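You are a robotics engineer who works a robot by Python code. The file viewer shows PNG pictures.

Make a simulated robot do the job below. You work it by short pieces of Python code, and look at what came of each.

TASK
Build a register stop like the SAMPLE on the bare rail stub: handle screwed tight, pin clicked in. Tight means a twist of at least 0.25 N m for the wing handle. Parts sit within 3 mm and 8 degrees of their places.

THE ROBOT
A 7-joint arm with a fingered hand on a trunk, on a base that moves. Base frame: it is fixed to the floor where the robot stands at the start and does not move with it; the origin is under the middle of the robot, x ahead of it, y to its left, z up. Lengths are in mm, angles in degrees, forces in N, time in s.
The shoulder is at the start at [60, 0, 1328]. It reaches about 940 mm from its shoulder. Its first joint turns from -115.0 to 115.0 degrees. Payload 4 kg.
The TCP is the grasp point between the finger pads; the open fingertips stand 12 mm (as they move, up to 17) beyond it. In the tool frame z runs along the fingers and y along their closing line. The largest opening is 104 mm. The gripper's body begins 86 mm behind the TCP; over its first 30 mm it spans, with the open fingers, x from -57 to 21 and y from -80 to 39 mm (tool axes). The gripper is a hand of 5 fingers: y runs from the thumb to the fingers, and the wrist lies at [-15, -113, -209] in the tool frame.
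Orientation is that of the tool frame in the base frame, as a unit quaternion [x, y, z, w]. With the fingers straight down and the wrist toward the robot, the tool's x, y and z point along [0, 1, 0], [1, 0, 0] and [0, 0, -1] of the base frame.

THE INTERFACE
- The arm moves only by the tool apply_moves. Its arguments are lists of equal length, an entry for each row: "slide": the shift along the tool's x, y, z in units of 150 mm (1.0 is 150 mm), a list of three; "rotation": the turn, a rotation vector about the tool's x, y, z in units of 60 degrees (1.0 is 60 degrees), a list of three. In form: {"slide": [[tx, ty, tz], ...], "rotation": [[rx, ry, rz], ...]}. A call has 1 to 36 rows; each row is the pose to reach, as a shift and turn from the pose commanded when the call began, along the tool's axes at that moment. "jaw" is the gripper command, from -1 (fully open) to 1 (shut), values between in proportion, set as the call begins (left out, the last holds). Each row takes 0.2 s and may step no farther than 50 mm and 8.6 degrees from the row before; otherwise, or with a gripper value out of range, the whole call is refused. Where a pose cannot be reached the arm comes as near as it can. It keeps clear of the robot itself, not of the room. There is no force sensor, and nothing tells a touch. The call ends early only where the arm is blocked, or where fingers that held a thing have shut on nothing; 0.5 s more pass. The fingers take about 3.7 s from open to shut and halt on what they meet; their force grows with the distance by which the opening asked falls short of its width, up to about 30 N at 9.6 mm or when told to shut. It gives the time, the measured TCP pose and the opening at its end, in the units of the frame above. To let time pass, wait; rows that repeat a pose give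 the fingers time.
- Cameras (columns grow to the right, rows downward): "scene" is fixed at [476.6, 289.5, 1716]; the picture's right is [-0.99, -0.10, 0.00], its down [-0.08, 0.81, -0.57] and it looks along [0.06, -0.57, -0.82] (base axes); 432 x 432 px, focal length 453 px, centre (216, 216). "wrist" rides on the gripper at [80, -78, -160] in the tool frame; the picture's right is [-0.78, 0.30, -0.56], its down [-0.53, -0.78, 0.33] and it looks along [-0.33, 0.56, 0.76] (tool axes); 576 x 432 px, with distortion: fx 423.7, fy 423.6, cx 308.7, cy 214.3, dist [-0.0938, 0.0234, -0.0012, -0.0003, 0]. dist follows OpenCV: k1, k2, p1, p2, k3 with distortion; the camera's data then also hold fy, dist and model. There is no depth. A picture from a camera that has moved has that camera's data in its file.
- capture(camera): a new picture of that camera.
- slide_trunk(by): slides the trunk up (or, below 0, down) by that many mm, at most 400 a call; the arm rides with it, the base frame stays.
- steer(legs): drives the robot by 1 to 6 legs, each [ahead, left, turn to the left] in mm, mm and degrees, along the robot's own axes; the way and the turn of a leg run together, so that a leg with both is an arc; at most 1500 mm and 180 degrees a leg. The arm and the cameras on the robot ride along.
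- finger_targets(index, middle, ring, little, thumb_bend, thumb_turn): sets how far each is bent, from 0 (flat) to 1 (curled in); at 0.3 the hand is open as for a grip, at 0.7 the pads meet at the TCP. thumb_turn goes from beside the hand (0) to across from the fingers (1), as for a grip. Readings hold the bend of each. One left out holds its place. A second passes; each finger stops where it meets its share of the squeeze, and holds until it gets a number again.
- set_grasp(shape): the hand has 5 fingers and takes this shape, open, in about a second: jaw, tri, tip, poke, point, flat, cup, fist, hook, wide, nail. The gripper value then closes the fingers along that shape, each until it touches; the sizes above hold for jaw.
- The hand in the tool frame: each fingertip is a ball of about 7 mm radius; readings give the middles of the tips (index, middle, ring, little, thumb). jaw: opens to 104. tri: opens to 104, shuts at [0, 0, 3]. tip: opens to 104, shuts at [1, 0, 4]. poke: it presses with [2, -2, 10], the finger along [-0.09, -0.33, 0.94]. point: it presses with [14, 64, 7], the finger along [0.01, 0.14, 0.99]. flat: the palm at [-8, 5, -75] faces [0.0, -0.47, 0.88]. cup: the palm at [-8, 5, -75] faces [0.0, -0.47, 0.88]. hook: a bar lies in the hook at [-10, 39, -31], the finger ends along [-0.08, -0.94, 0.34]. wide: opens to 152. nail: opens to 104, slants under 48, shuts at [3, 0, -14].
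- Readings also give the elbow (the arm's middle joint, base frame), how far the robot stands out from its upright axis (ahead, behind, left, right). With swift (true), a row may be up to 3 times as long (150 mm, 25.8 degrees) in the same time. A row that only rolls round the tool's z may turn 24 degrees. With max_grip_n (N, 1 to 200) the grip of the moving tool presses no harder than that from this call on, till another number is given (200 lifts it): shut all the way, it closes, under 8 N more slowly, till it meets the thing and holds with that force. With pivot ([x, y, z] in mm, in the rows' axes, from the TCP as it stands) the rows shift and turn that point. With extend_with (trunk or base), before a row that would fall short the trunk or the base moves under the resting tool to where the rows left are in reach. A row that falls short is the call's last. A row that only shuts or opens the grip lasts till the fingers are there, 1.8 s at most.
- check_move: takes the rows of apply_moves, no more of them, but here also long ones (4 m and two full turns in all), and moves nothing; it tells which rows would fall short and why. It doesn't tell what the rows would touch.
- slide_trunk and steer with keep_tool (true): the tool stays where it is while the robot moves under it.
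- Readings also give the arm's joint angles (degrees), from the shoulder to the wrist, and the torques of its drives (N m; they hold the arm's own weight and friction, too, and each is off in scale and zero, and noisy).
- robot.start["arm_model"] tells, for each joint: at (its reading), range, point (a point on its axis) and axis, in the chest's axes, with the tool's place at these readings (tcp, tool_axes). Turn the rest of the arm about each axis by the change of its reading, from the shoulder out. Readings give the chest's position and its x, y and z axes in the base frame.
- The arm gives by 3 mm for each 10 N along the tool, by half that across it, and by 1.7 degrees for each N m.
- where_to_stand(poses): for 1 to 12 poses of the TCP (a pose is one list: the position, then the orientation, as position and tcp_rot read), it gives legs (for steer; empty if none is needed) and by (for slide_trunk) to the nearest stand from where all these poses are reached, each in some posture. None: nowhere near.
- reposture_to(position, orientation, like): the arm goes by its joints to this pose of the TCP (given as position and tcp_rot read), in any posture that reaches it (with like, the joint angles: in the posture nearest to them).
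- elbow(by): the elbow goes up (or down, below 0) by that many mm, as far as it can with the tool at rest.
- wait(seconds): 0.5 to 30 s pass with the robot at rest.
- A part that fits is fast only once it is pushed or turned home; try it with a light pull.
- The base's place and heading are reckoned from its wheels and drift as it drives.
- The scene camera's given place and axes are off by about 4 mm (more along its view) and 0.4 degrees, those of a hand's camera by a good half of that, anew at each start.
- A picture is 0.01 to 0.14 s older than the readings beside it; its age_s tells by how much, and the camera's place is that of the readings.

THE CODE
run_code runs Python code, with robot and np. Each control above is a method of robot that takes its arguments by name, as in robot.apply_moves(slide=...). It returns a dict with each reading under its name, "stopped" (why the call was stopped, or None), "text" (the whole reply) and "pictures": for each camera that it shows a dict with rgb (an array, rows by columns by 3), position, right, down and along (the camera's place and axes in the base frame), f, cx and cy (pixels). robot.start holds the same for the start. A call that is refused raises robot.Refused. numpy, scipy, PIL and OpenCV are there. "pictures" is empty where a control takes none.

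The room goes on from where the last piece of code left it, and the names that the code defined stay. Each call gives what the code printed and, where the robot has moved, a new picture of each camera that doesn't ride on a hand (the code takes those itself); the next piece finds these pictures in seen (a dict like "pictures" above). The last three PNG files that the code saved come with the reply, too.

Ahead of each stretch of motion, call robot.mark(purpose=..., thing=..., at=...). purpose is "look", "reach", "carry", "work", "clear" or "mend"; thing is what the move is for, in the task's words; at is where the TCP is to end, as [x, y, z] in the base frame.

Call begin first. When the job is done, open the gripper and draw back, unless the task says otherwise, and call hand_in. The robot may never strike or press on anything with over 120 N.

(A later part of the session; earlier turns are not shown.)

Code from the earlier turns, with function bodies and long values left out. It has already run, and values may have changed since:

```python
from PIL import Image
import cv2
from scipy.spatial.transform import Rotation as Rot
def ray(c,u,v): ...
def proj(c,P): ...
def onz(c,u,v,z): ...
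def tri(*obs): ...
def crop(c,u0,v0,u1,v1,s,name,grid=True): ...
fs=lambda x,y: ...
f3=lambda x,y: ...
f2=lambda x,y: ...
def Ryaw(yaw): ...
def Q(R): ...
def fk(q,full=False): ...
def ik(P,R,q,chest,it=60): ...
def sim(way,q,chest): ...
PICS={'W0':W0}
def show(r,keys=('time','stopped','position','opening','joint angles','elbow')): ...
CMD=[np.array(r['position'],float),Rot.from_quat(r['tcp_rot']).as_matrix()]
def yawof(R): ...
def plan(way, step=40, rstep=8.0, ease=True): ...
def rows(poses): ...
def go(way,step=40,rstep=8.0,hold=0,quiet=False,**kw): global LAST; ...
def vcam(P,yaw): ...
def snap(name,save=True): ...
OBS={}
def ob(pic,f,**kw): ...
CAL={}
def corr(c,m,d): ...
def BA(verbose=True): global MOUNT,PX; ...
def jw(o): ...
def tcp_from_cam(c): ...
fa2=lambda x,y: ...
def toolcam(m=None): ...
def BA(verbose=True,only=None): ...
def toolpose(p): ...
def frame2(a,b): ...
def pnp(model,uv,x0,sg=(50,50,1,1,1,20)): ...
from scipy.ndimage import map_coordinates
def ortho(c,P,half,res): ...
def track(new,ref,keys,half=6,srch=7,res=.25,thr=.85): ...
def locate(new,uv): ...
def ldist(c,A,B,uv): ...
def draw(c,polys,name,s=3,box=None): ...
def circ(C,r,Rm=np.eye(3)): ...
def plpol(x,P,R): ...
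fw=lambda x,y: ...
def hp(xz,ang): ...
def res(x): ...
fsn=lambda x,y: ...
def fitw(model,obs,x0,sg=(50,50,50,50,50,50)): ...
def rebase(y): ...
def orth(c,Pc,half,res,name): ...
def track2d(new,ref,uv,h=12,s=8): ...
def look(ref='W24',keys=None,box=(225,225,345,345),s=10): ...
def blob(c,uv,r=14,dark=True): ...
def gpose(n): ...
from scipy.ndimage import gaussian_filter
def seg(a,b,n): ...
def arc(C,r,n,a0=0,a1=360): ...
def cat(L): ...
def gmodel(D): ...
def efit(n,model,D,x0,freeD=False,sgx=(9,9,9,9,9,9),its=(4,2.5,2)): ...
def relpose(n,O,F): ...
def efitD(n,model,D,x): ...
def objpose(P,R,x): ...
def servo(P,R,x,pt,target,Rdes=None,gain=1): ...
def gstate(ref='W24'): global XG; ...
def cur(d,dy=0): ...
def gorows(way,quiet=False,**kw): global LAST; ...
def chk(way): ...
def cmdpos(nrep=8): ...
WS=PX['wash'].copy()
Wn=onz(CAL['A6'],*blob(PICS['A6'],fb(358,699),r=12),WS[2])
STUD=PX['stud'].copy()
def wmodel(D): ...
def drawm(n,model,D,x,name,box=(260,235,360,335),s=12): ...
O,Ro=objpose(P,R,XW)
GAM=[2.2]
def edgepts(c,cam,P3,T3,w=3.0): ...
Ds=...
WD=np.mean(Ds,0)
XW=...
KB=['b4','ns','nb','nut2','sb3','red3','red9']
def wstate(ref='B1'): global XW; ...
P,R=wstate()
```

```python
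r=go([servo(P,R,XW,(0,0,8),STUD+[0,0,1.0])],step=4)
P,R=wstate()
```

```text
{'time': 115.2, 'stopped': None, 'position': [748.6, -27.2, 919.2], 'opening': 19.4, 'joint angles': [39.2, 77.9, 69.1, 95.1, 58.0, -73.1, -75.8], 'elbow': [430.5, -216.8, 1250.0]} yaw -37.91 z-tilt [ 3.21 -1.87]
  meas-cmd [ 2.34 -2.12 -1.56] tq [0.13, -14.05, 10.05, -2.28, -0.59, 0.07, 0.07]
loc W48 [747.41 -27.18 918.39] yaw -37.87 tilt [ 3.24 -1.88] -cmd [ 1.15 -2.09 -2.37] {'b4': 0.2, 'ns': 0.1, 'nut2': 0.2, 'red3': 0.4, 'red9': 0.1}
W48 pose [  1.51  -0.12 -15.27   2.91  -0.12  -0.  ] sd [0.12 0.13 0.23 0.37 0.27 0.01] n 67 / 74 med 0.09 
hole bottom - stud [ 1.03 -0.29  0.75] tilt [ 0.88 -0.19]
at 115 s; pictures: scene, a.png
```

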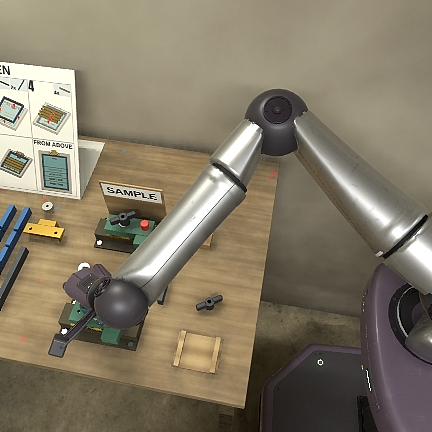

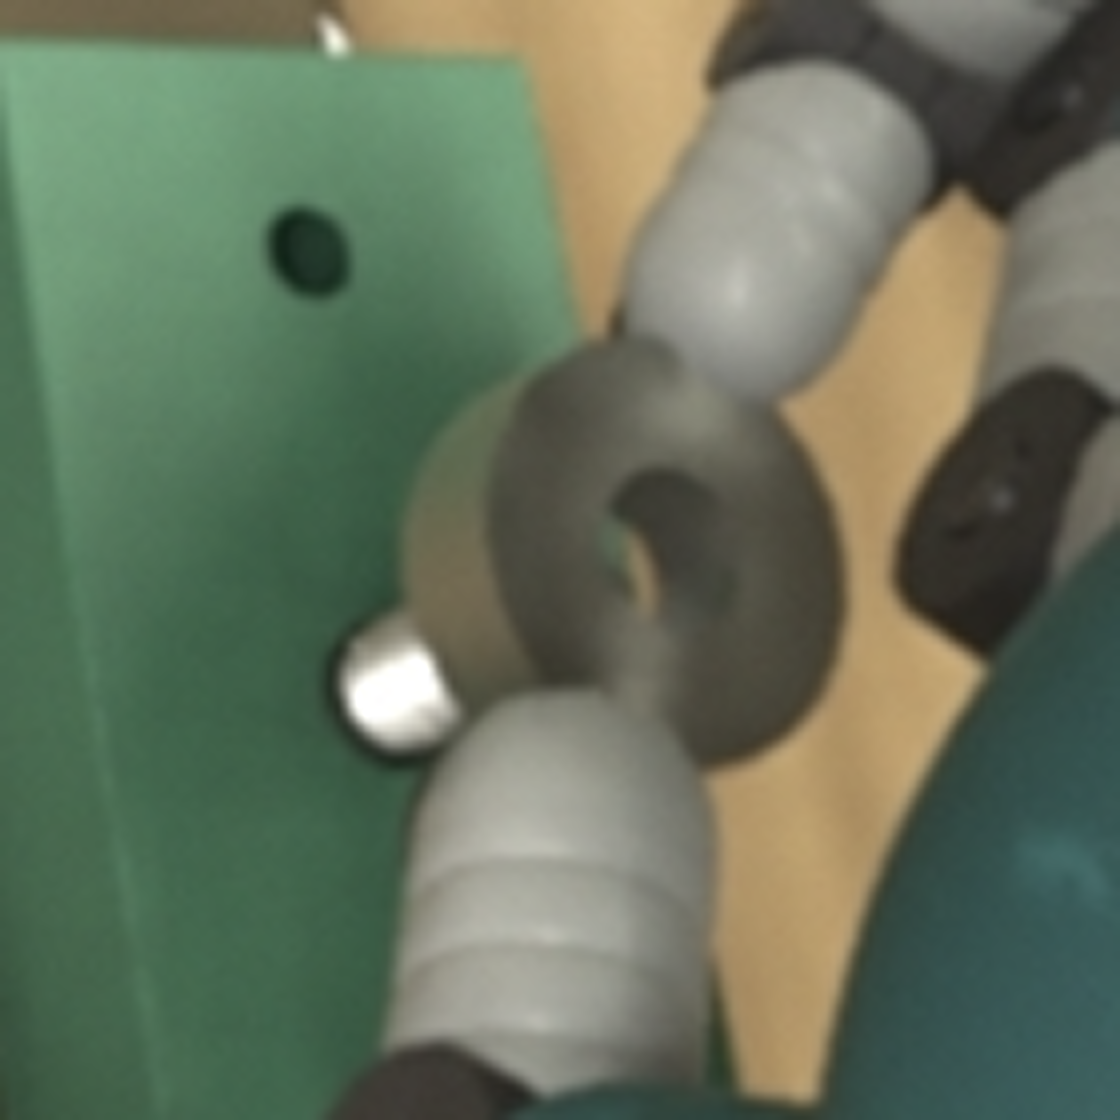

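```python
r=gorows([cur((-1.0,0.3,-0.3)),cur((-1.0,0.3,-1.7))])
P,R=wstate()
```

```text
{'time': 116.0, 'stopped': None, 'position': [746.3, -25.9, 917.5], 'opening': 19.4, 'joint angles': [39.2, 78.0, 69.0, 95.3, 57.9, -73.2, -75.5], 'elbow': [430.5, -216.8, 1250.0]} yaw -37.91 z-tilt [ 3.11 -1.92]
  meas-cmd [ 1.04 -1.12 -1.56] tq [-0.41, -14.13, 9.93, -3.41, -0.54, 0.06, 0.03]
loc W49 [746.25 -26.16 917.54] yaw -37.92 tilt [ 3.12 -1.95] -cmd [ 0.99 -1.38 -1.51] {'b4': 0.1, 'ns': 0.1, 'nut2': 0.3, 'red3': 0.2, 'red9': 0.3}
W49 pose [  1.44  -0.07 -15.17   2.56   0.01  -0.  ] sd [0.12 0.13 0.24 0.37 0.28 0.01] n 72 / 74 med 0.1 
hole bottom - stud [-0.07  0.62 -0.19] tilt [ 1.11 -0.37]
at 116 s; pictures: scene, a.png
```

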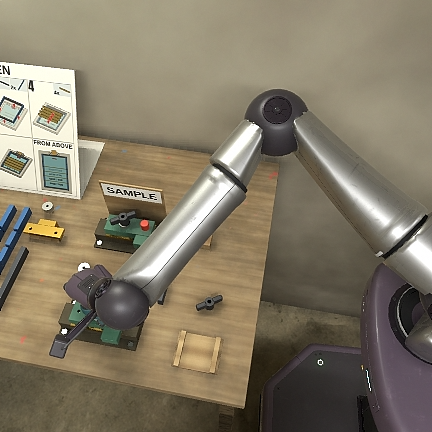

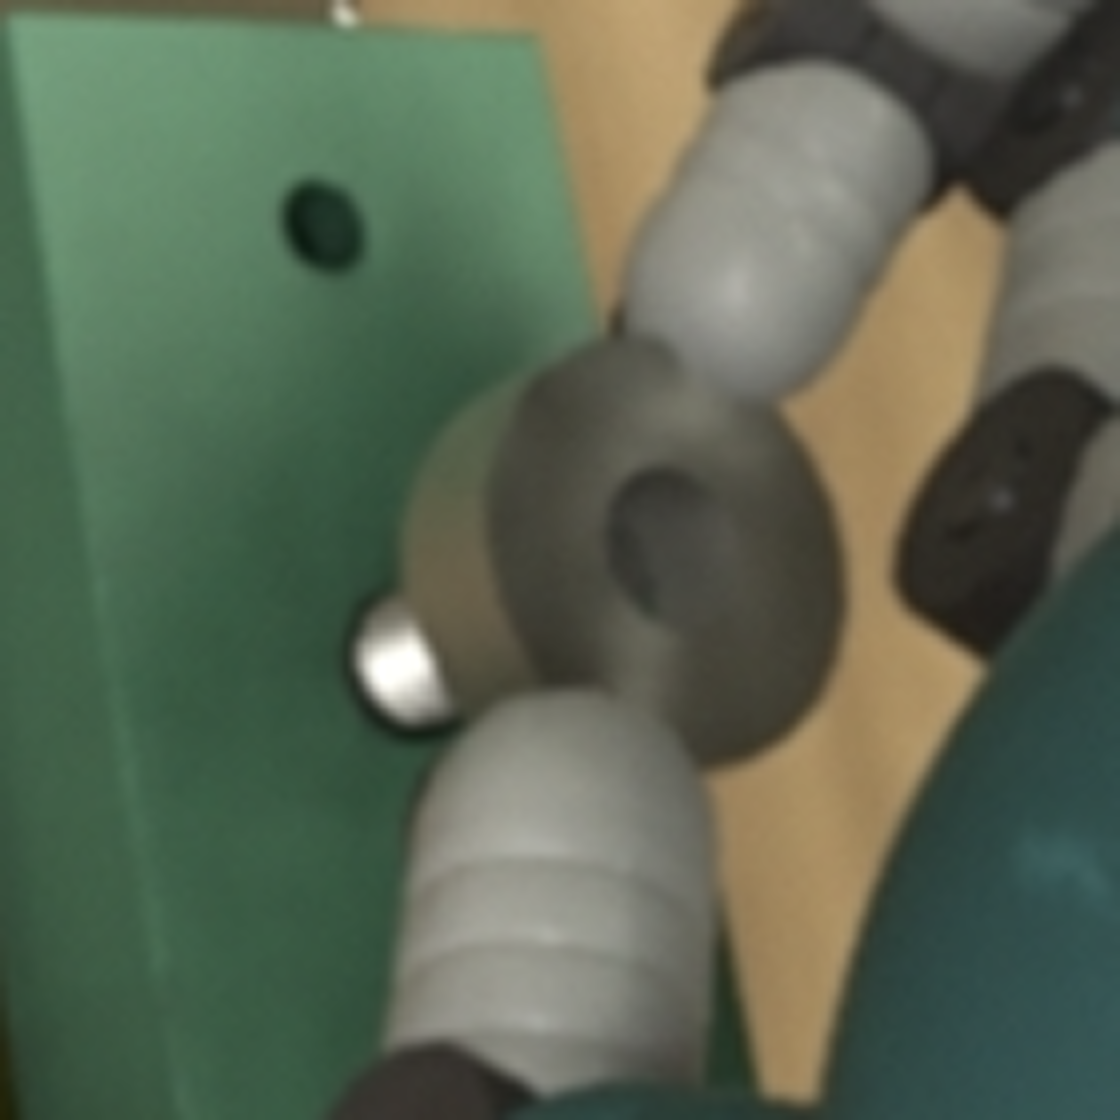

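```python
r=gorows([cur((0.1,-0.5,-1)),cur((0.1,-0.5,-3))])
P,R=wstate();print(r['fingertips'])
```

```text
{'time': 116.9, 'stopped': None, 'position': [745.8, -27.3, 913.1], 'opening': 19.4, 'joint angles': [39.3, 79.2, 69.3, 95.1, 56.8, -73.5, -75.7], 'elbow': [432.0, -218.6, 1245.1]} yaw -37.91 z-tilt [ 3.11 -1.92]
  meas-cmd [ 0.44 -2.02 -2.96] tq [-0.18, -13.95, 10.12, -2.23, -0.49, 0.11, 0.05]
loc W50 [746.31 -26.68 913.4 ] yaw -37.91 tilt [ 3.13 -1.89] -cmd [ 0.95 -1.4  -2.66] {'b4': 0.3, 'ns': 0.0, 'nut2': 0.2, 'red3': 0.3, 'red9': 0.3}
W50 pose [  1.21   0.04 -15.     2.31  -1.83  -0.  ] sd [0.12 0.13 0.24 0.5  0.36 0.01] n 69 / 74 med 0.13 
hole bottom - stud [-0.19 -0.38 -4.5 ] tilt [ 0.18 -1.92]
[[2.4, 15.9, -12.0], [-8.1, -4.4, -54.2], [-24.6, -5.7, -63.0], [-36.7, -6.6, -66.4], [3.0, -19.4, -15.5]]
at 117 s; pictures: scene, a.png
```

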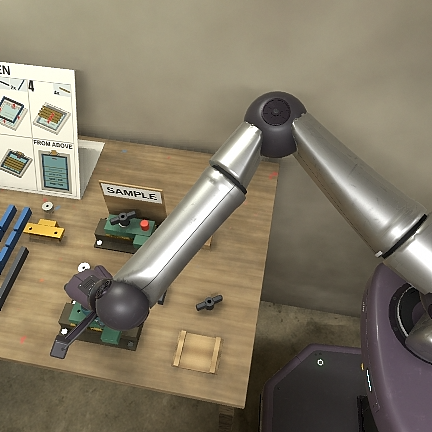

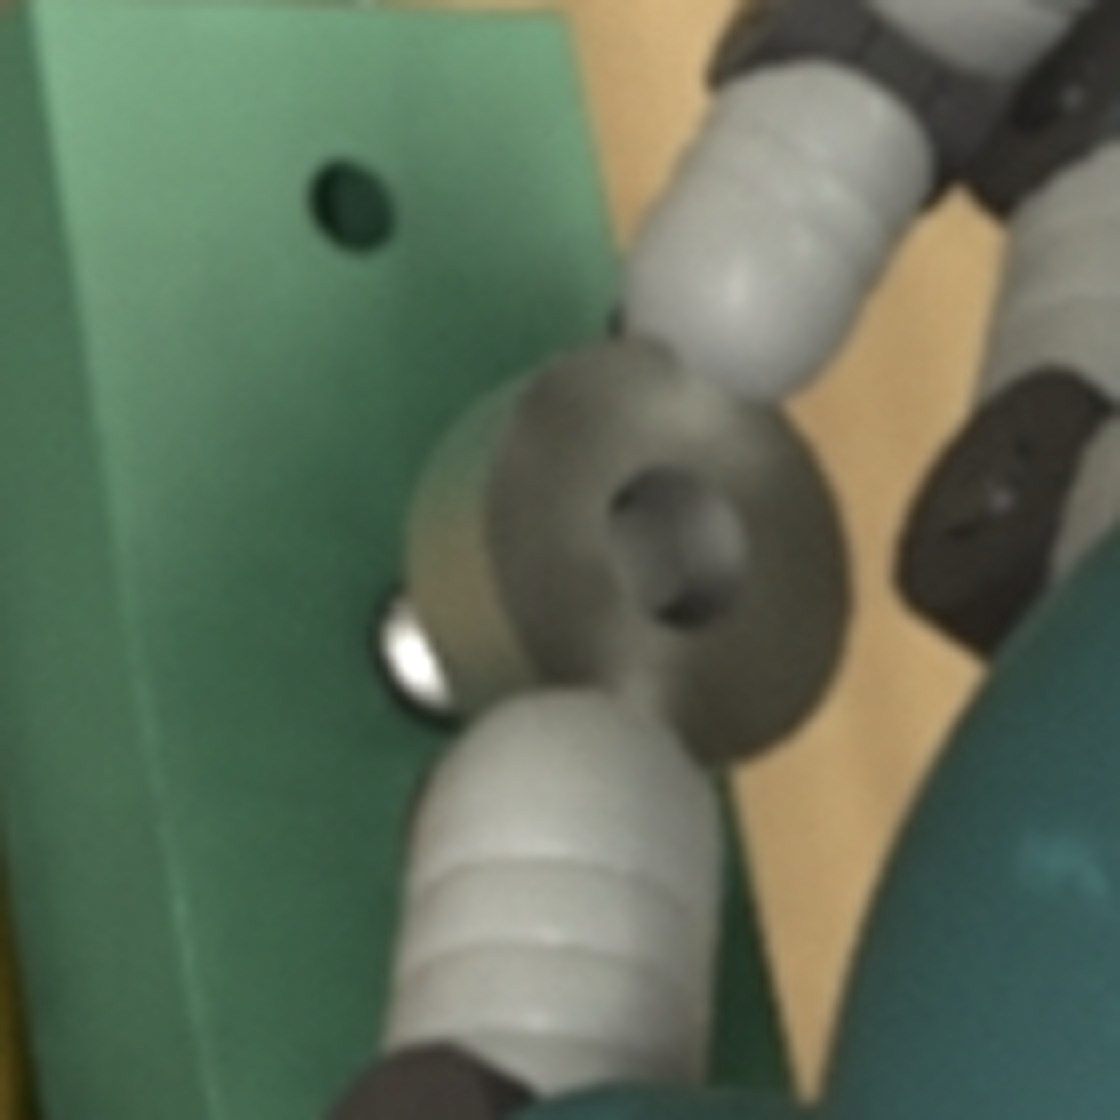

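```python
r=go([cur((0.1,0.2,-14.2))],step=5)
P,R=wstate()
robot.mark(purpose='clear',thing='washer',at=[735,-30,950])
r=gorows([cur((0,0,0))],jaw=jw(36),max_grip_n=25)
P,R=wstate()
```

```text
{'time': 118.2, 'stopped': None, 'position': [747.1, -26.6, 900.6], 'opening': 19.4, 'joint angles': [38.8, 80.3, 68.0, 94.6, 55.5, -72.8, -74.6], 'elbow': [433.0, -215.8, 1236.5]} yaw -37.91 z-tilt [ 3.11 -1.92]
  meas-cmd [ 1.64 -1.52 -1.26] tq [-0.75, -13.92, 10.05, -2.43, -0.51, 0.12, 0.06]
loc W51 [746.51 -26.67 899.5 ] yaw -37.87 tilt [ 3.1  -1.92] -cmd [ 1.05 -1.59 -2.36] {'b4': 0.1, 'ns': 0.0, 'nut2': 0.3, 'red3': 0.3, 'red9': 0.2}
W51 pose [  1.2    0.17 -15.07   3.29  -1.53  -0.  ] sd [0.13 0.14 0.26 0.58 0.34 0.01] n 67 / 74 med 0.17 
hole bottom - stud [  0.03  -0.33 -18.33] tilt [-0.44 -1.1 ]
{'time': 119.7, 'stopped': None, 'position': [747.0, -26.5, 900.6], 'opening': 36.9, 'joint angles': [38.8, 80.3, 67.9, 94.6, 55.5, -72.8, -74.6], 'elbow': [433.0, -215.8, 1236.5]} yaw -37.91 z-tilt [ 3.11 -1.92]
  meas-cmd [ 1.54 -1.42 -1.26] tq [-0.24, -14.39, 10.13, -2.28, -0.48, 0.01, 0.03]
loc W52 [746.47 -26.52 899.35] yaw -37.87 tilt [ 3.11 -1.92] -cmd [ 1.01 -1.44 -2.51] {'b4': 0.2, 'ns': 0.0, 'nut2': 0.3, 'red3': 0.3, 'red9': 0.2}
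W52 pose [  0.61   0.19 -13.     4.28  -0.4    0.  ] sd [0.24 0.26 0.47 0.57 0.49 0.01] n 45 / 74 med 0.15 
hole bottom - stud [ -0.26  -0.52 -20.55] tilt [-0.51  0.4 ]
at 120 s; pictures: scene, a.png
```

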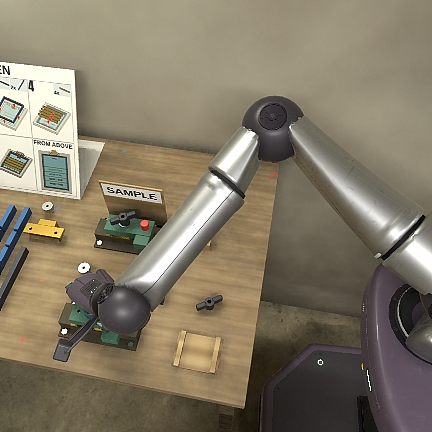

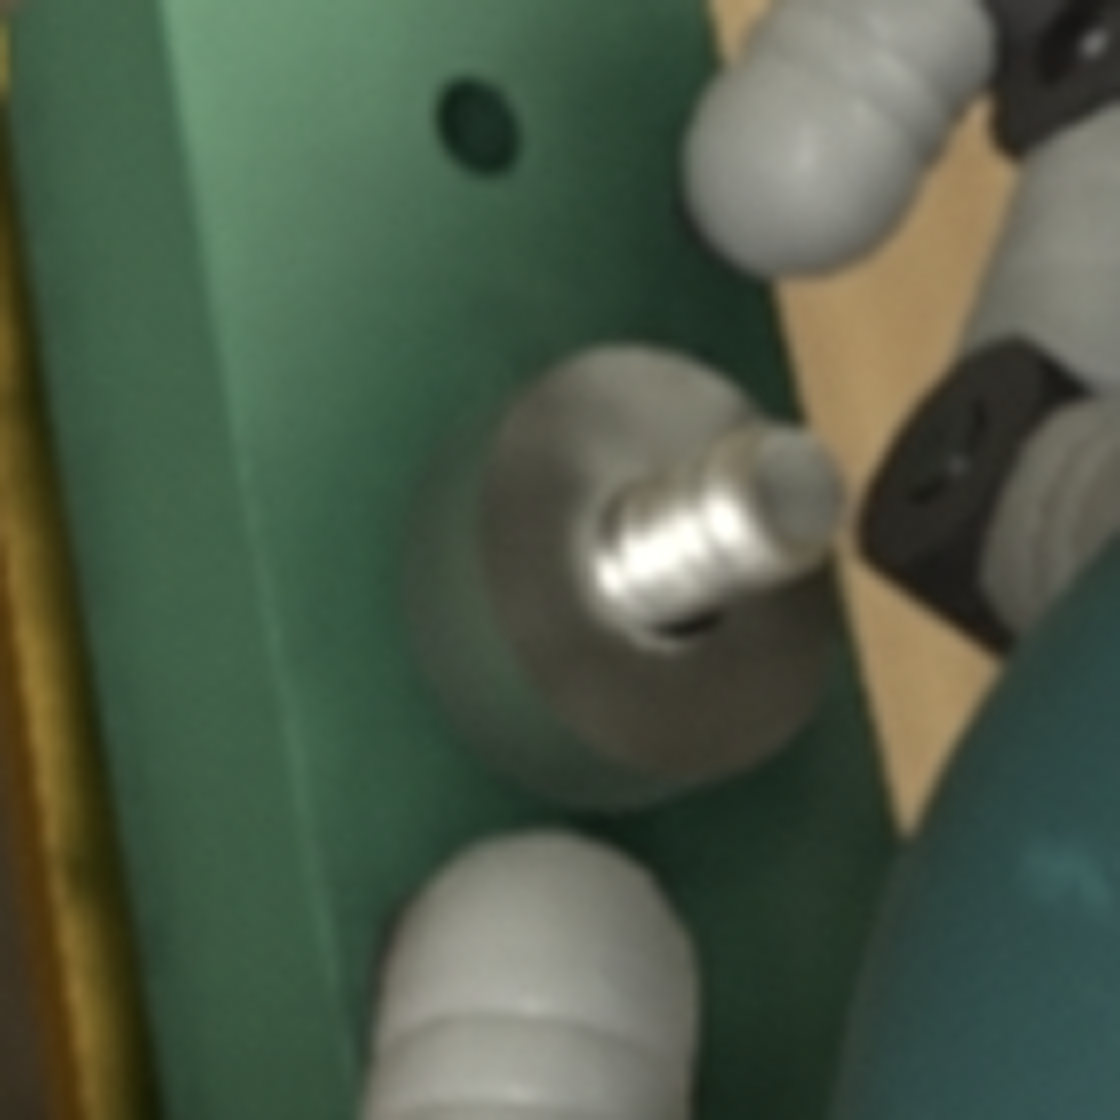

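```python
fc2=lambda x,y:(175+(x+.5)/12-.5,150+(y+.5)/12-.5)
WG=PX['wing'].copy()
e=[onz(CAL['W2'],*fc2(*a),WG[2]+1) for a in [(680,178),(768,245),(302,805),(392,865)]];print(np.array(e),WG)
d=(e[0]+e[1]-e[2]-e[3])/2;wy=np.degrees(np.arctan2(d[1],d[0]))-90;print(wy,np.linalg.norm(d))
CMD[0]=CMD[0]+[0.7,-1.0,-1.5]
r=go([cur((0,0,22)),((735,-28,955),-40)],step=25)
r=robot.set_grasp(shape='tri');LAST=r
robot.mark(purpose='reach',thing='wing handle',at=[WG[0],WG[1],869])
way=[((620,-62,950),-52),((WG[0],WG[1],905),wy)]
if chk(way):
    r=go(way,jaw=jw(38),step=35);print(r['fingertips'])
    c=snap('H1');fb=crop(c,195,235,345,375,8,'b.png')
```

```text
[[ 549.74  -69.67  872.9 ]
 [ 553.27  -76.21  872.9 ]
 [ 501.83  -97.49  872.9 ]
 [ 505.15 -103.25  872.9 ]] [527.75 -86.44 871.9 ]
-60.26298538425689 55.2963047921536
{'time': 121.2, 'stopped': None, 'position': [735.1, -28.7, 955.2], 'opening': 36.9, 'joint angles': [41.1, 75.1, 73.8, 95.7, 65.3, -76.7, -79.1], 'elbow': [423.5, -219.6, 1265.8]} yaw -40.31 z-tilt [ 0.14 -0.31]
  meas-cmd [ 0.1 -0.7  0.2] tq [-0.57, -14.51, 10.75, -3.72, -0.45, -0.02, 0.07]
4 every row is in reach
{'time': 124.3, 'stopped': None, 'position': [527.6, -87.6, 905.4], 'opening': 37.1, 'joint angles': [58.3, 74.5, 68.0, 130.3, 59.9, -89.3, -43.4], 'elbow': [343.7, -286.7, 1270.4]} yaw -60.2 z-tilt [ 0.5 -0.1]
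  meas-cmd [-0.15 -1.16  0.4 ] tq [-0.27, -10.57, 7.58, -0.08, -0.28, -0.34, 0.07]
[[7.6, 25.7, 4.7], [-9.2, 26.2, 3.5], [-25.1, -7.0, -55.0], [-36.4, -7.7, -62.3], [-0.3, -26.9, 3.1]]
at 124 s; pictures: scene, w.png, b.png
```

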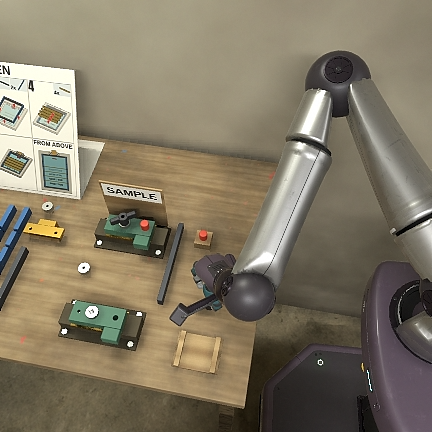

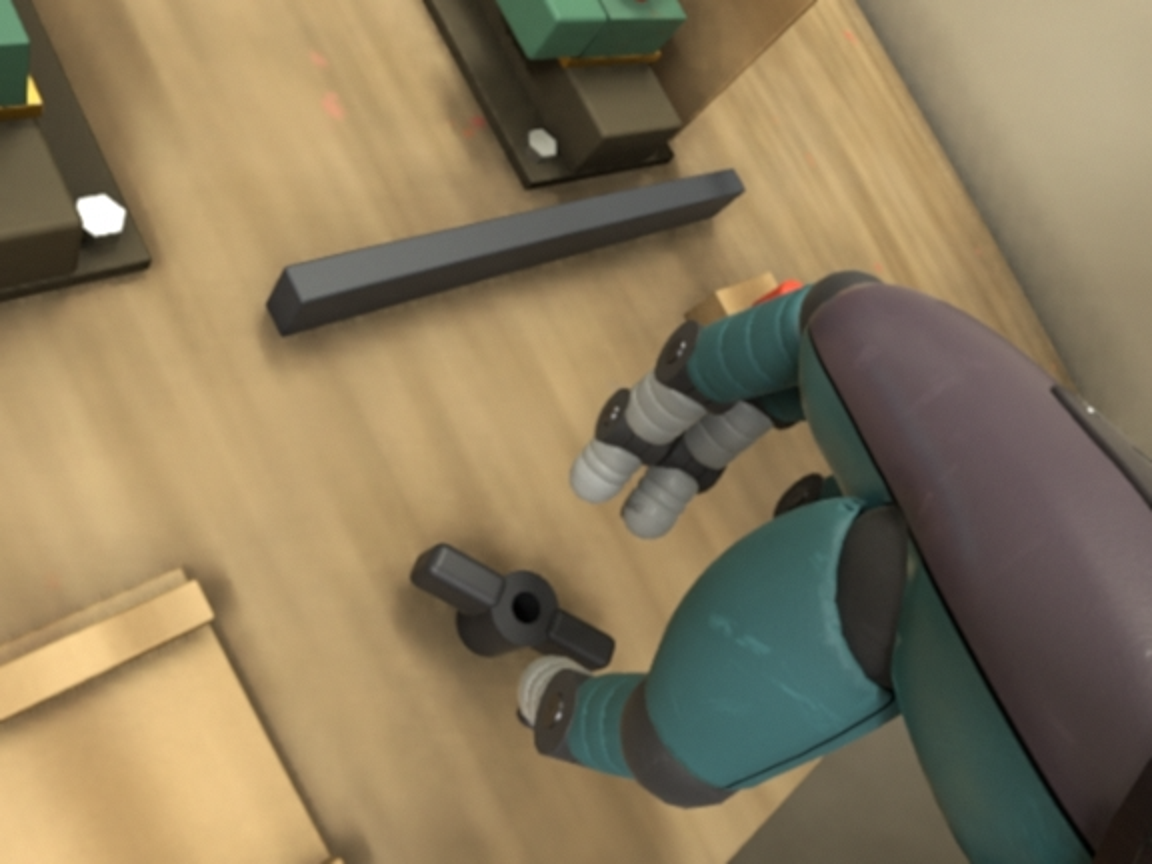

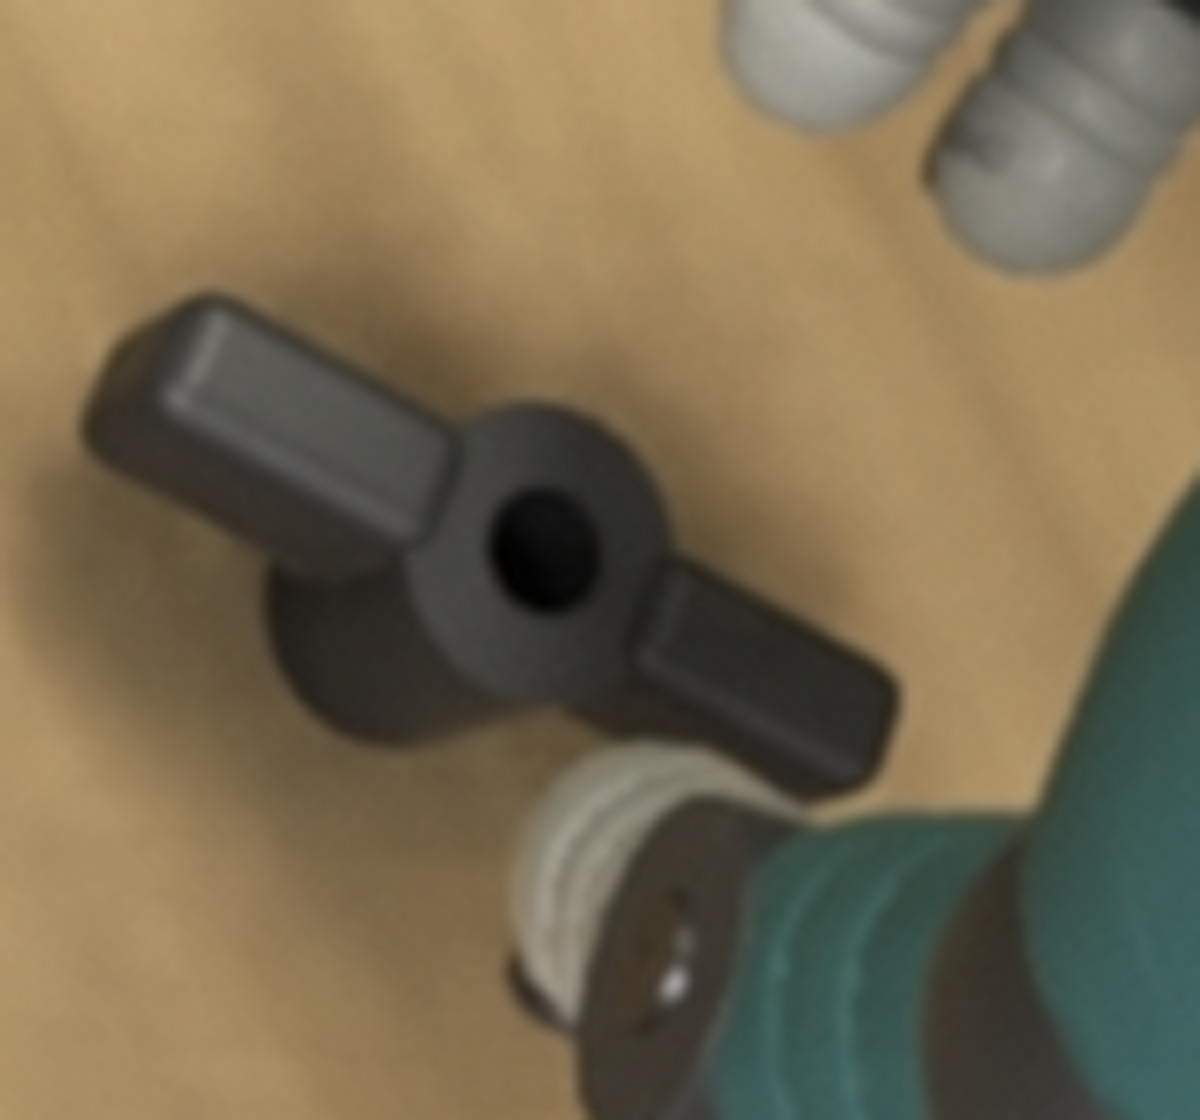

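```python
OBS['H1','wing']=fb(545,550);ob('H1',f2,b2=(101,215.5),sb3=(543,143),k6=(195,578),k7=(215,619))
P,R=locate('H1',{k:v for (p_,k),v in OBS.items() if p_=='H1'});print(R.T@(WG-P))
CMD[0]=CMD[0]+(P-CMD[0])*.7
tg=WG-Ryaw(wy)@np.array([-0.3,0.8,0])
r=go([((tg[0],tg[1],888),wy),((tg[0],tg[1],869),wy)],step=15)
c=snap('H2');fb=crop(c,215,215,365,355,8,'b.png');print(r['fingertips'])
P,R=locate('H2',track('H2','H1',['wing','b2','sb3','k6','k7'],half=5));print(R.T@(WG-P))
```

```text
loc H1 [527.46 -86.64 905.14] yaw -60.31 tilt [ 0.44 -0.19] -cmd [-0.29 -0.21  0.14] {'wing': 0.5, 'b2': 0.7, 'sb3': 0.1, 'k6': 1.6, 'k7': 1.2}
[ 0.19 -0.26 33.24]
{'time': 125.6, 'stopped': None, 'position': [528.5, -87.1, 868.9], 'opening': 37.1, 'joint angles': [56.1, 78.7, 62.3, 128.2, 54.5, -88.5, -40.9], 'elbow': [358.8, -287.5, 1245.6]} yaw -60.2 z-tilt [ 0.42 -0.24]
  meas-cmd [ 0.88 -1.51 -0.1 ] tq [-0.46, -11.02, 7.53, 0.34, -0.34, -0.26, 0.03]
[[7.6, 25.7, 4.7], [-9.2, 26.2, 3.5], [-25.1, -7.0, -55.0], [-36.4, -7.7, -62.3], [-0.3, -26.9, 3.1]]
loc H2 [528.73 -86.28 868.76] yaw -60.33 tilt [ 0.32 -0.3 ] -cmd [ 1.11 -0.69 -0.24] {'wing': 0.7, 'b2': 1.5, 'sb3': 0.3, 'k6': 1.7, 'k7': 1.5}
[-0.91 -0.32 -3.15]
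at 126 s; pictures: scene, w.png, b.png
```

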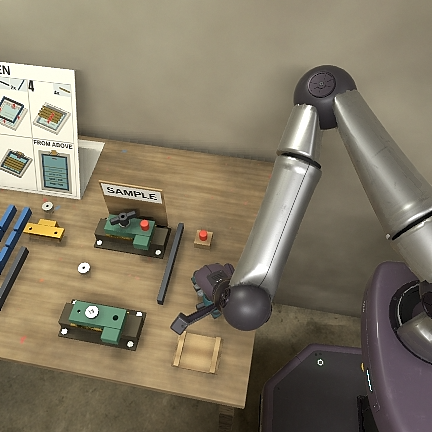

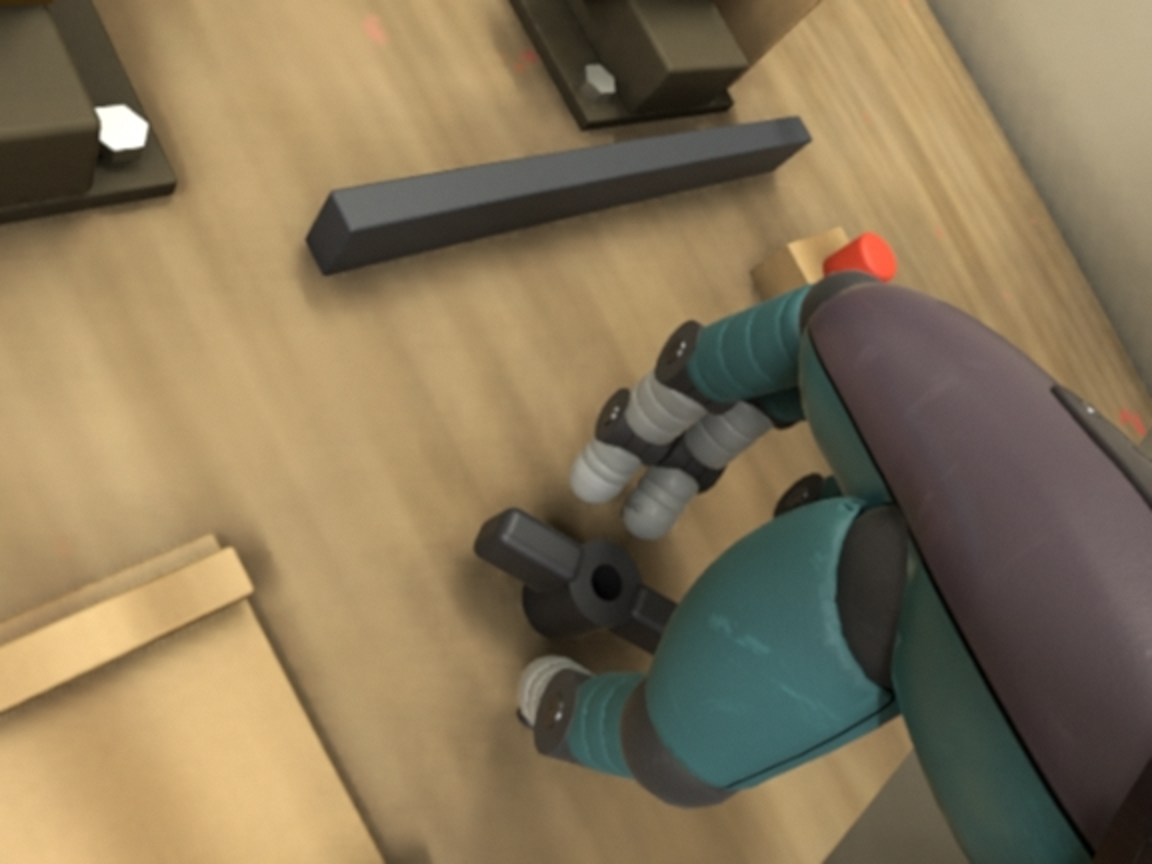

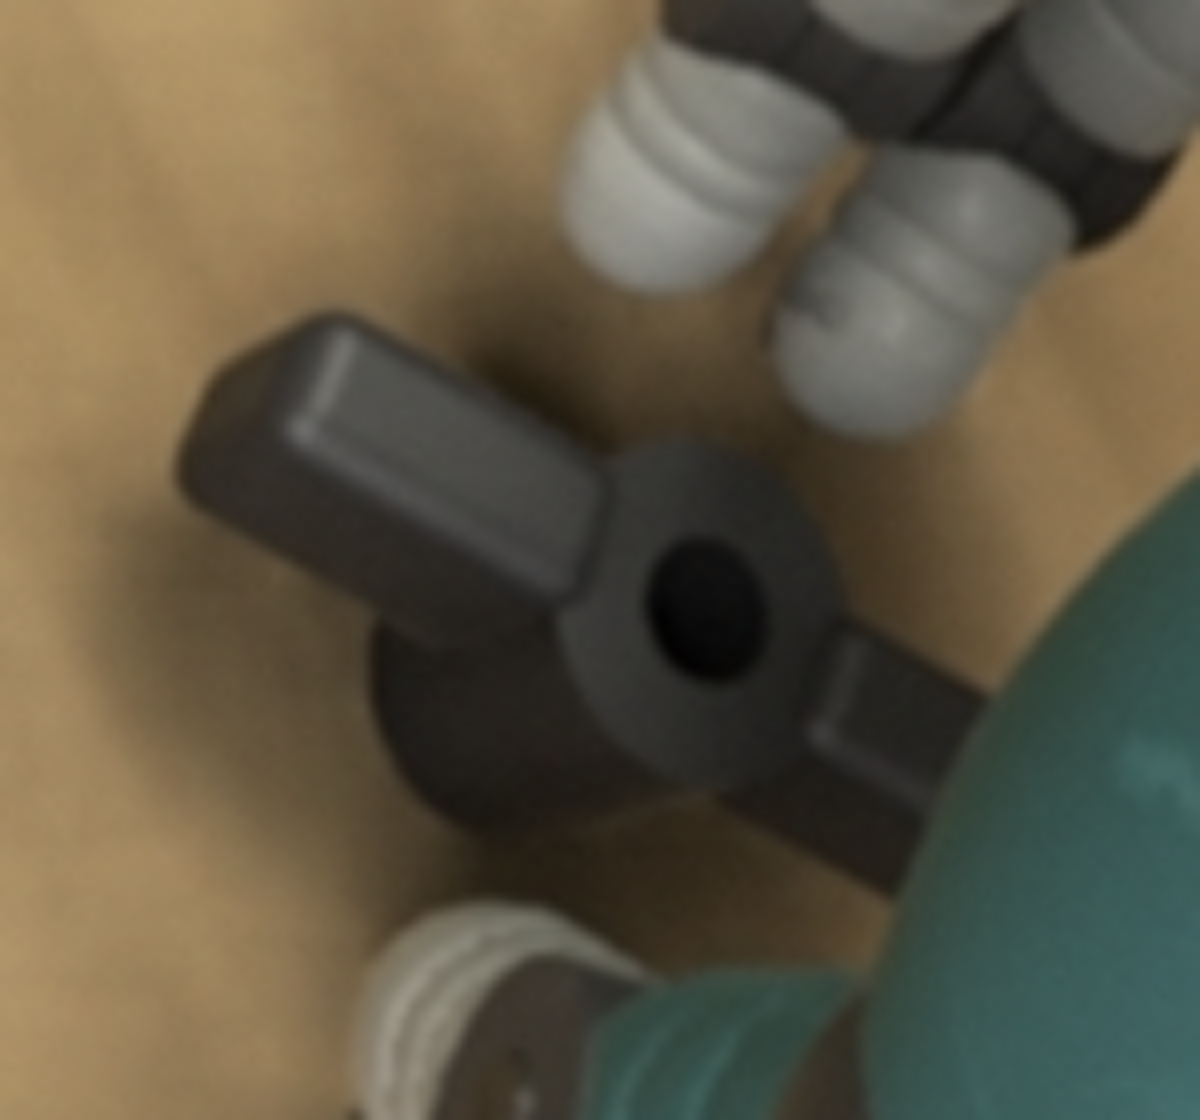

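```python
r=gorows([cur((-0.6,0,0))],jaw=1,max_grip_n=15);print(r['fingertips'])
c=snap('H3',False);crop(c,215,215,365,355,6,'a.png')
robot.mark(purpose='carry',thing='wing handle',at=[746.5,-25,945])
r=go([cur((0,0,25))],step=12);print(r['fingertips'])
c=snap('H4',False);crop(c,215,215,365,355,8,'b.png')
```

```text
{'time': 127.5, 'stopped': None, 'position': [526.6, -86.3, 868.8], 'opening': 12.2, 'joint angles': [56.1, 78.7, 62.3, 128.4, 54.5, -88.5, -40.8], 'elbow': [359.0, -285.8, 1245.9]} yaw -60.2 z-tilt [ 0.42 -0.24]
  meas-cmd [-0.42 -0.71 -0.2 ] tq [-0.2, -11.42, 7.89, 0.6, -0.3, -0.33, 0.02]
[[9.6, 13.8, 4.5], [-9.8, 13.2, 3.7], [-25.7, -6.6, -62.8], [-35.8, -7.9, -68.0], [-0.2, -13.0, 3.2]]
{'time': 128.7, 'stopped': None, 'position': [527.4, -88.6, 892.4], 'opening': 12.2, 'joint angles': [57.3, 75.6, 65.8, 129.5, 58.4, -88.7, -42.4], 'elbow': [349.5, -289.2, 1265.1]} yaw -60.2 z-tilt [ 0.42 -0.24]
  meas-cmd [ 0.38 -3.01 -1.6 ] tq [-0.05, -11.72, 8.18, -0.59, -0.25, -0.29, 0.02]
[[9.6, 13.8, 4.5], [-9.8, 13.2, 3.7], [-25.8, -4.0, -65.8], [-36.8, -6.2, -71.2], [-0.2, -13.0, 3.2]]
at 129 s; pictures: scene, a.png, b.png
```

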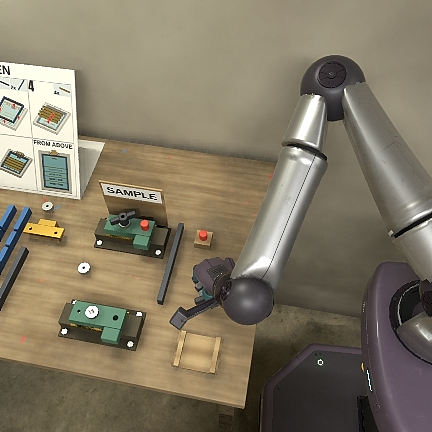

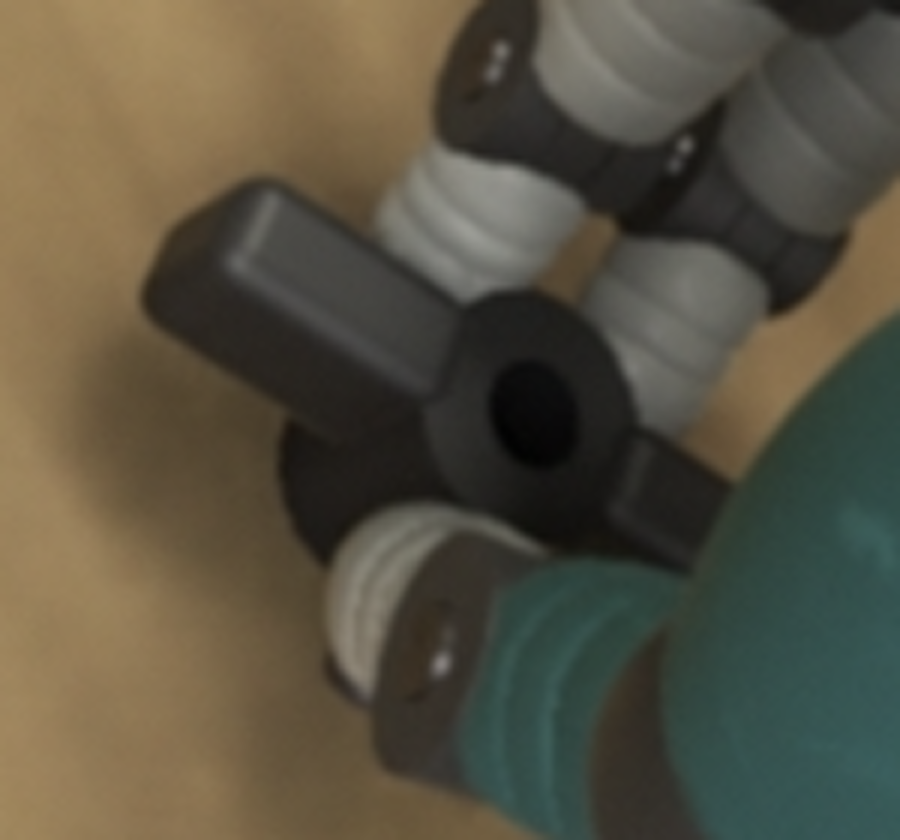

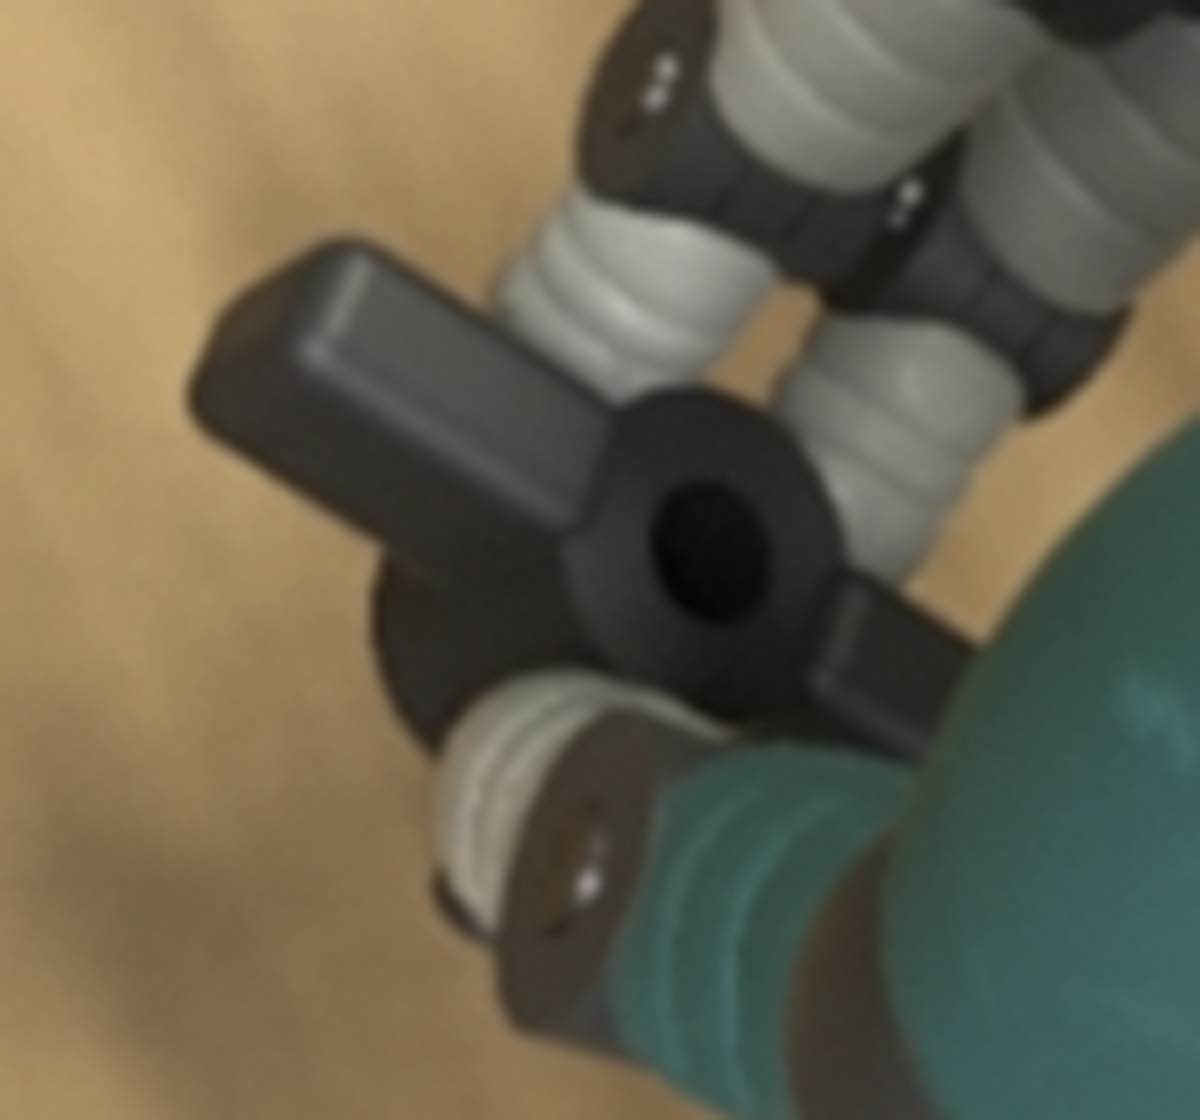

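```python
OBS.pop(('H1','k6'));OBS.pop(('H1','k7'))
for k,v in track('H2','H1',['b2','sb3'],half=5).items():OBS['H2',k]=v
OBS['H2','wing']=fb(707,609);ob('H2',f2,pin=(877,257),bar1=(331,191),kk6=(233,546));ob('H1',f2,bar1=(286,266),kk6=(195,578));ob('W22',f2,wing=(697,265.5),bar1=(355,53));ob('W19',f2,bar1=(400,129))
BA(only=['H1','H2','wing','pin','stud']);WG=PX['wing'].copy();STUD=PX['stud'].copy()
def hmodel(D):
    y1,xe,xb,yb,hb,rt,rh,y2=D
    return cat([seg((25,y1,-.5),(11,y1,-.5),14),seg((xe,y1,1.5),(xe,y1,9),7),seg((xb,-2.5,11),(xb,2.5,11),6),seg((26,yb,11),(14,yb,11),12),arc((0,0,hb),rt,12,-40,10),arc((0,0,0),rt,16,45,145),arc((0,0,0),rh,20),seg((-11,y2,-.5),(-18,y2,-.5),7)])
xh=relpose('H2',WG,Ryaw(wy));print(xh)
xh,HD=efit('H2',hmodel,[4.2,27.5,28,-4.2,22.5,9,3.6,4.2],xh,freeD=True,sgx=(3,3,.05,.1,.1,1.0))
efit('H1',hmodel,HD,relpose('H1',WG,Ryaw(wy)),freeD=True,sgx=(3,3,.05,.1,.1,1.0))
for n in ['H3','H4']:XH,_=efit(n,hmodel,HD,xh+[1,2.5,0,0,0,3],sgx=(4,4,1,4,4,9))
drawm('H4',hmodel,HD,XH,'a.png',(230,235,345,320),11)
for y0 in (-10,20,60):
    print(y0,end=' ');chk([((600,-60,965),(wy+y0)/2),((746,-25,960),y0),((746,-25,943),y0),((746,-25,940),-340)])
```

```text
mount [ 0.67  0.24 -1.51  0.01  0.15 -0.06] sd [0.55 0.48 0.8  0.07 0.07 0.07]
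H1 [ 0.17 -0.02  0.42 -0.03 -0.02  0.07]
H2 [-0.44 -0.13  1.13  0.02 -0.   -0.06]
pin [ 557.56 -239.02  885.94] [0.47 0.56 0.98]
stud [746.43 -25.08 924.78] [0.47 0.45 0.92]
wing [527.77 -86.56 871.99] [0.43 0.45 0.96]
big {('S0', 'r1'): [-0.9, -0.2], ('W2', 'red3'): [-1.0, -0.4]}
[-0.96 -0.1  -3.37  0.41 -0.06 -0.12]
H2 pose [-0.87 -0.18 -3.37  0.41 -0.06 -0.83] sd [0.05 0.05 0.05 0.1  0.1  0.44] n 83 / 94 med 0.08 [ 3.43 28.61 29.06 -5.11 21.9  10.08  4.34  4.5 ]
H1 pose [ 0.33 -0.32 32.86  0.39 -0.23 -0.64] sd [0.05 0.05 0.05 0.1  0.1  0.35] n 91 / 94 med 0.07 [ 4.65 27.72 28.96 -5.1  22.22  9.99  4.32  4.6 ]
H3 pose [ 0.32  2.83 -4.    1.96  0.23  1.34] sd [0.1  0.13 0.23 0.4  0.21 0.17] n 81 / 94 med 0.09 
H4 pose [ 0.47  2.75 -4.08  2.02  0.03  1.16] sd [0.1  0.14 0.25 0.43 0.21 0.18] n 79 / 94 med 0.1 
-10 27 would fall short: row 17 (row 17: joint 5, 6 at its end (1 is at the shoulder); short by 1.0 mm and 14.0 degrees; another posture of the arm reaches the last pose; with extend_with the robot looks for a place from which the rows are in reach)
20 30 would fall short: row 20 (row 20: joint 5, 6 at its end (1 is at the shoulder); short by 2.0 mm and 14.0 degrees; another posture of the arm reaches the last pose; with extend_with the robot looks for a place from which the rows are in reach)
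60 35 would fall short: row 25, 26, 27, 28, 29, 30, 31, 32, 33, 34, 35 (row 25: joint 6, 7 at its end (1 is at the shoulder); short by 1.0 mm and 11.0 degrees; another posture of the arm reaches the last pose; with extend_with the robot looks for a place from which the rows are in reach)
at 129 s; pictures: scene, a.png
```

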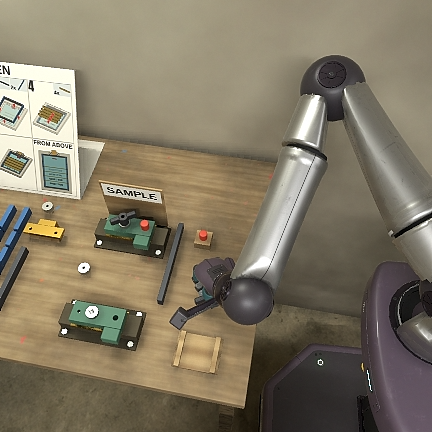

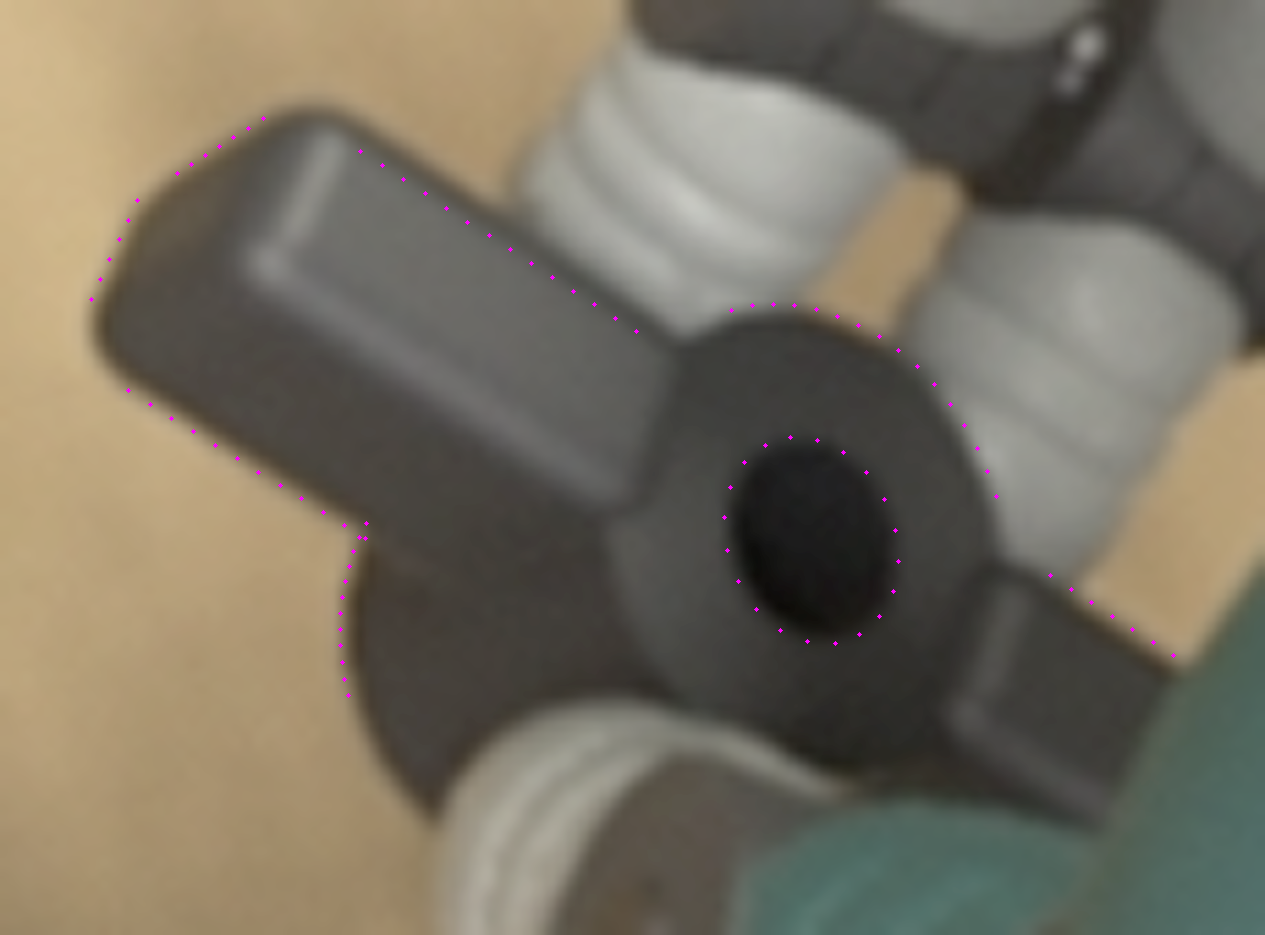

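```python
HD=np.array([4.65,27.75,29.0,-5.1,22.05,10.03,4.33,4.55])
for n in ['H3','H4']:XH,_=efit(n,hmodel,HD,xh+[1,2.5,0,0,0,1],sgx=(4,4,1,4,4,9))
Y0=40;tg=STUD-Ryaw(Y0)@np.array([0.3,2.5,0])
way=[((545,-82,935),-50),((660,-50,965),5),((tg[0]-2,tg[1]-8,962),Y0)]
if chk(way+[((tg[0],tg[1],942),Y0),((tg[0],tg[1],938),-150)]):
    r=go(way,step=35);print(r['fingertips'])
    c=snap('C1');fb=crop(c,200,215,360,375,8,'b.png')
```

```text
H3 pose [ 0.61  2.54 -4.58  2.17 -0.09  1.71] sd [0.11 0.14 0.25 0.39 0.23 0.18] n 92 / 94 med 0.1 
H4 pose [ 0.75  2.48 -4.68  2.58 -0.32  1.66] sd [0.12 0.15 0.27 0.42 0.23 0.18] n 91 / 94 med 0.1 
20 every row is in reach
{'time': 133.3, 'stopped': None, 'position': [744.3, -33.5, 962.2], 'opening': 12.0, 'joint angles': [21.5, 47.8, 12.2, 86.7, 43.4, 30.3, -90.0], 'elbow': [409.2, -96.7, 1413.2]} yaw 39.69 z-tilt [ 0.32 -0.4 ]
  meas-cmd [1.6  1.42 0.2 ] tq [0.26, -14.76, 3.51, -9.54, 0.51, 0.17, 0.01]
[[7.5, 14.1, 3.8], [-9.8, 13.2, 3.7], [-25.8, -4.0, -65.8], [-36.8, -6.2, -71.2], [-0.2, -13.0, 3.2]]
at 133 s; pictures: scene, w.png, b.png
```

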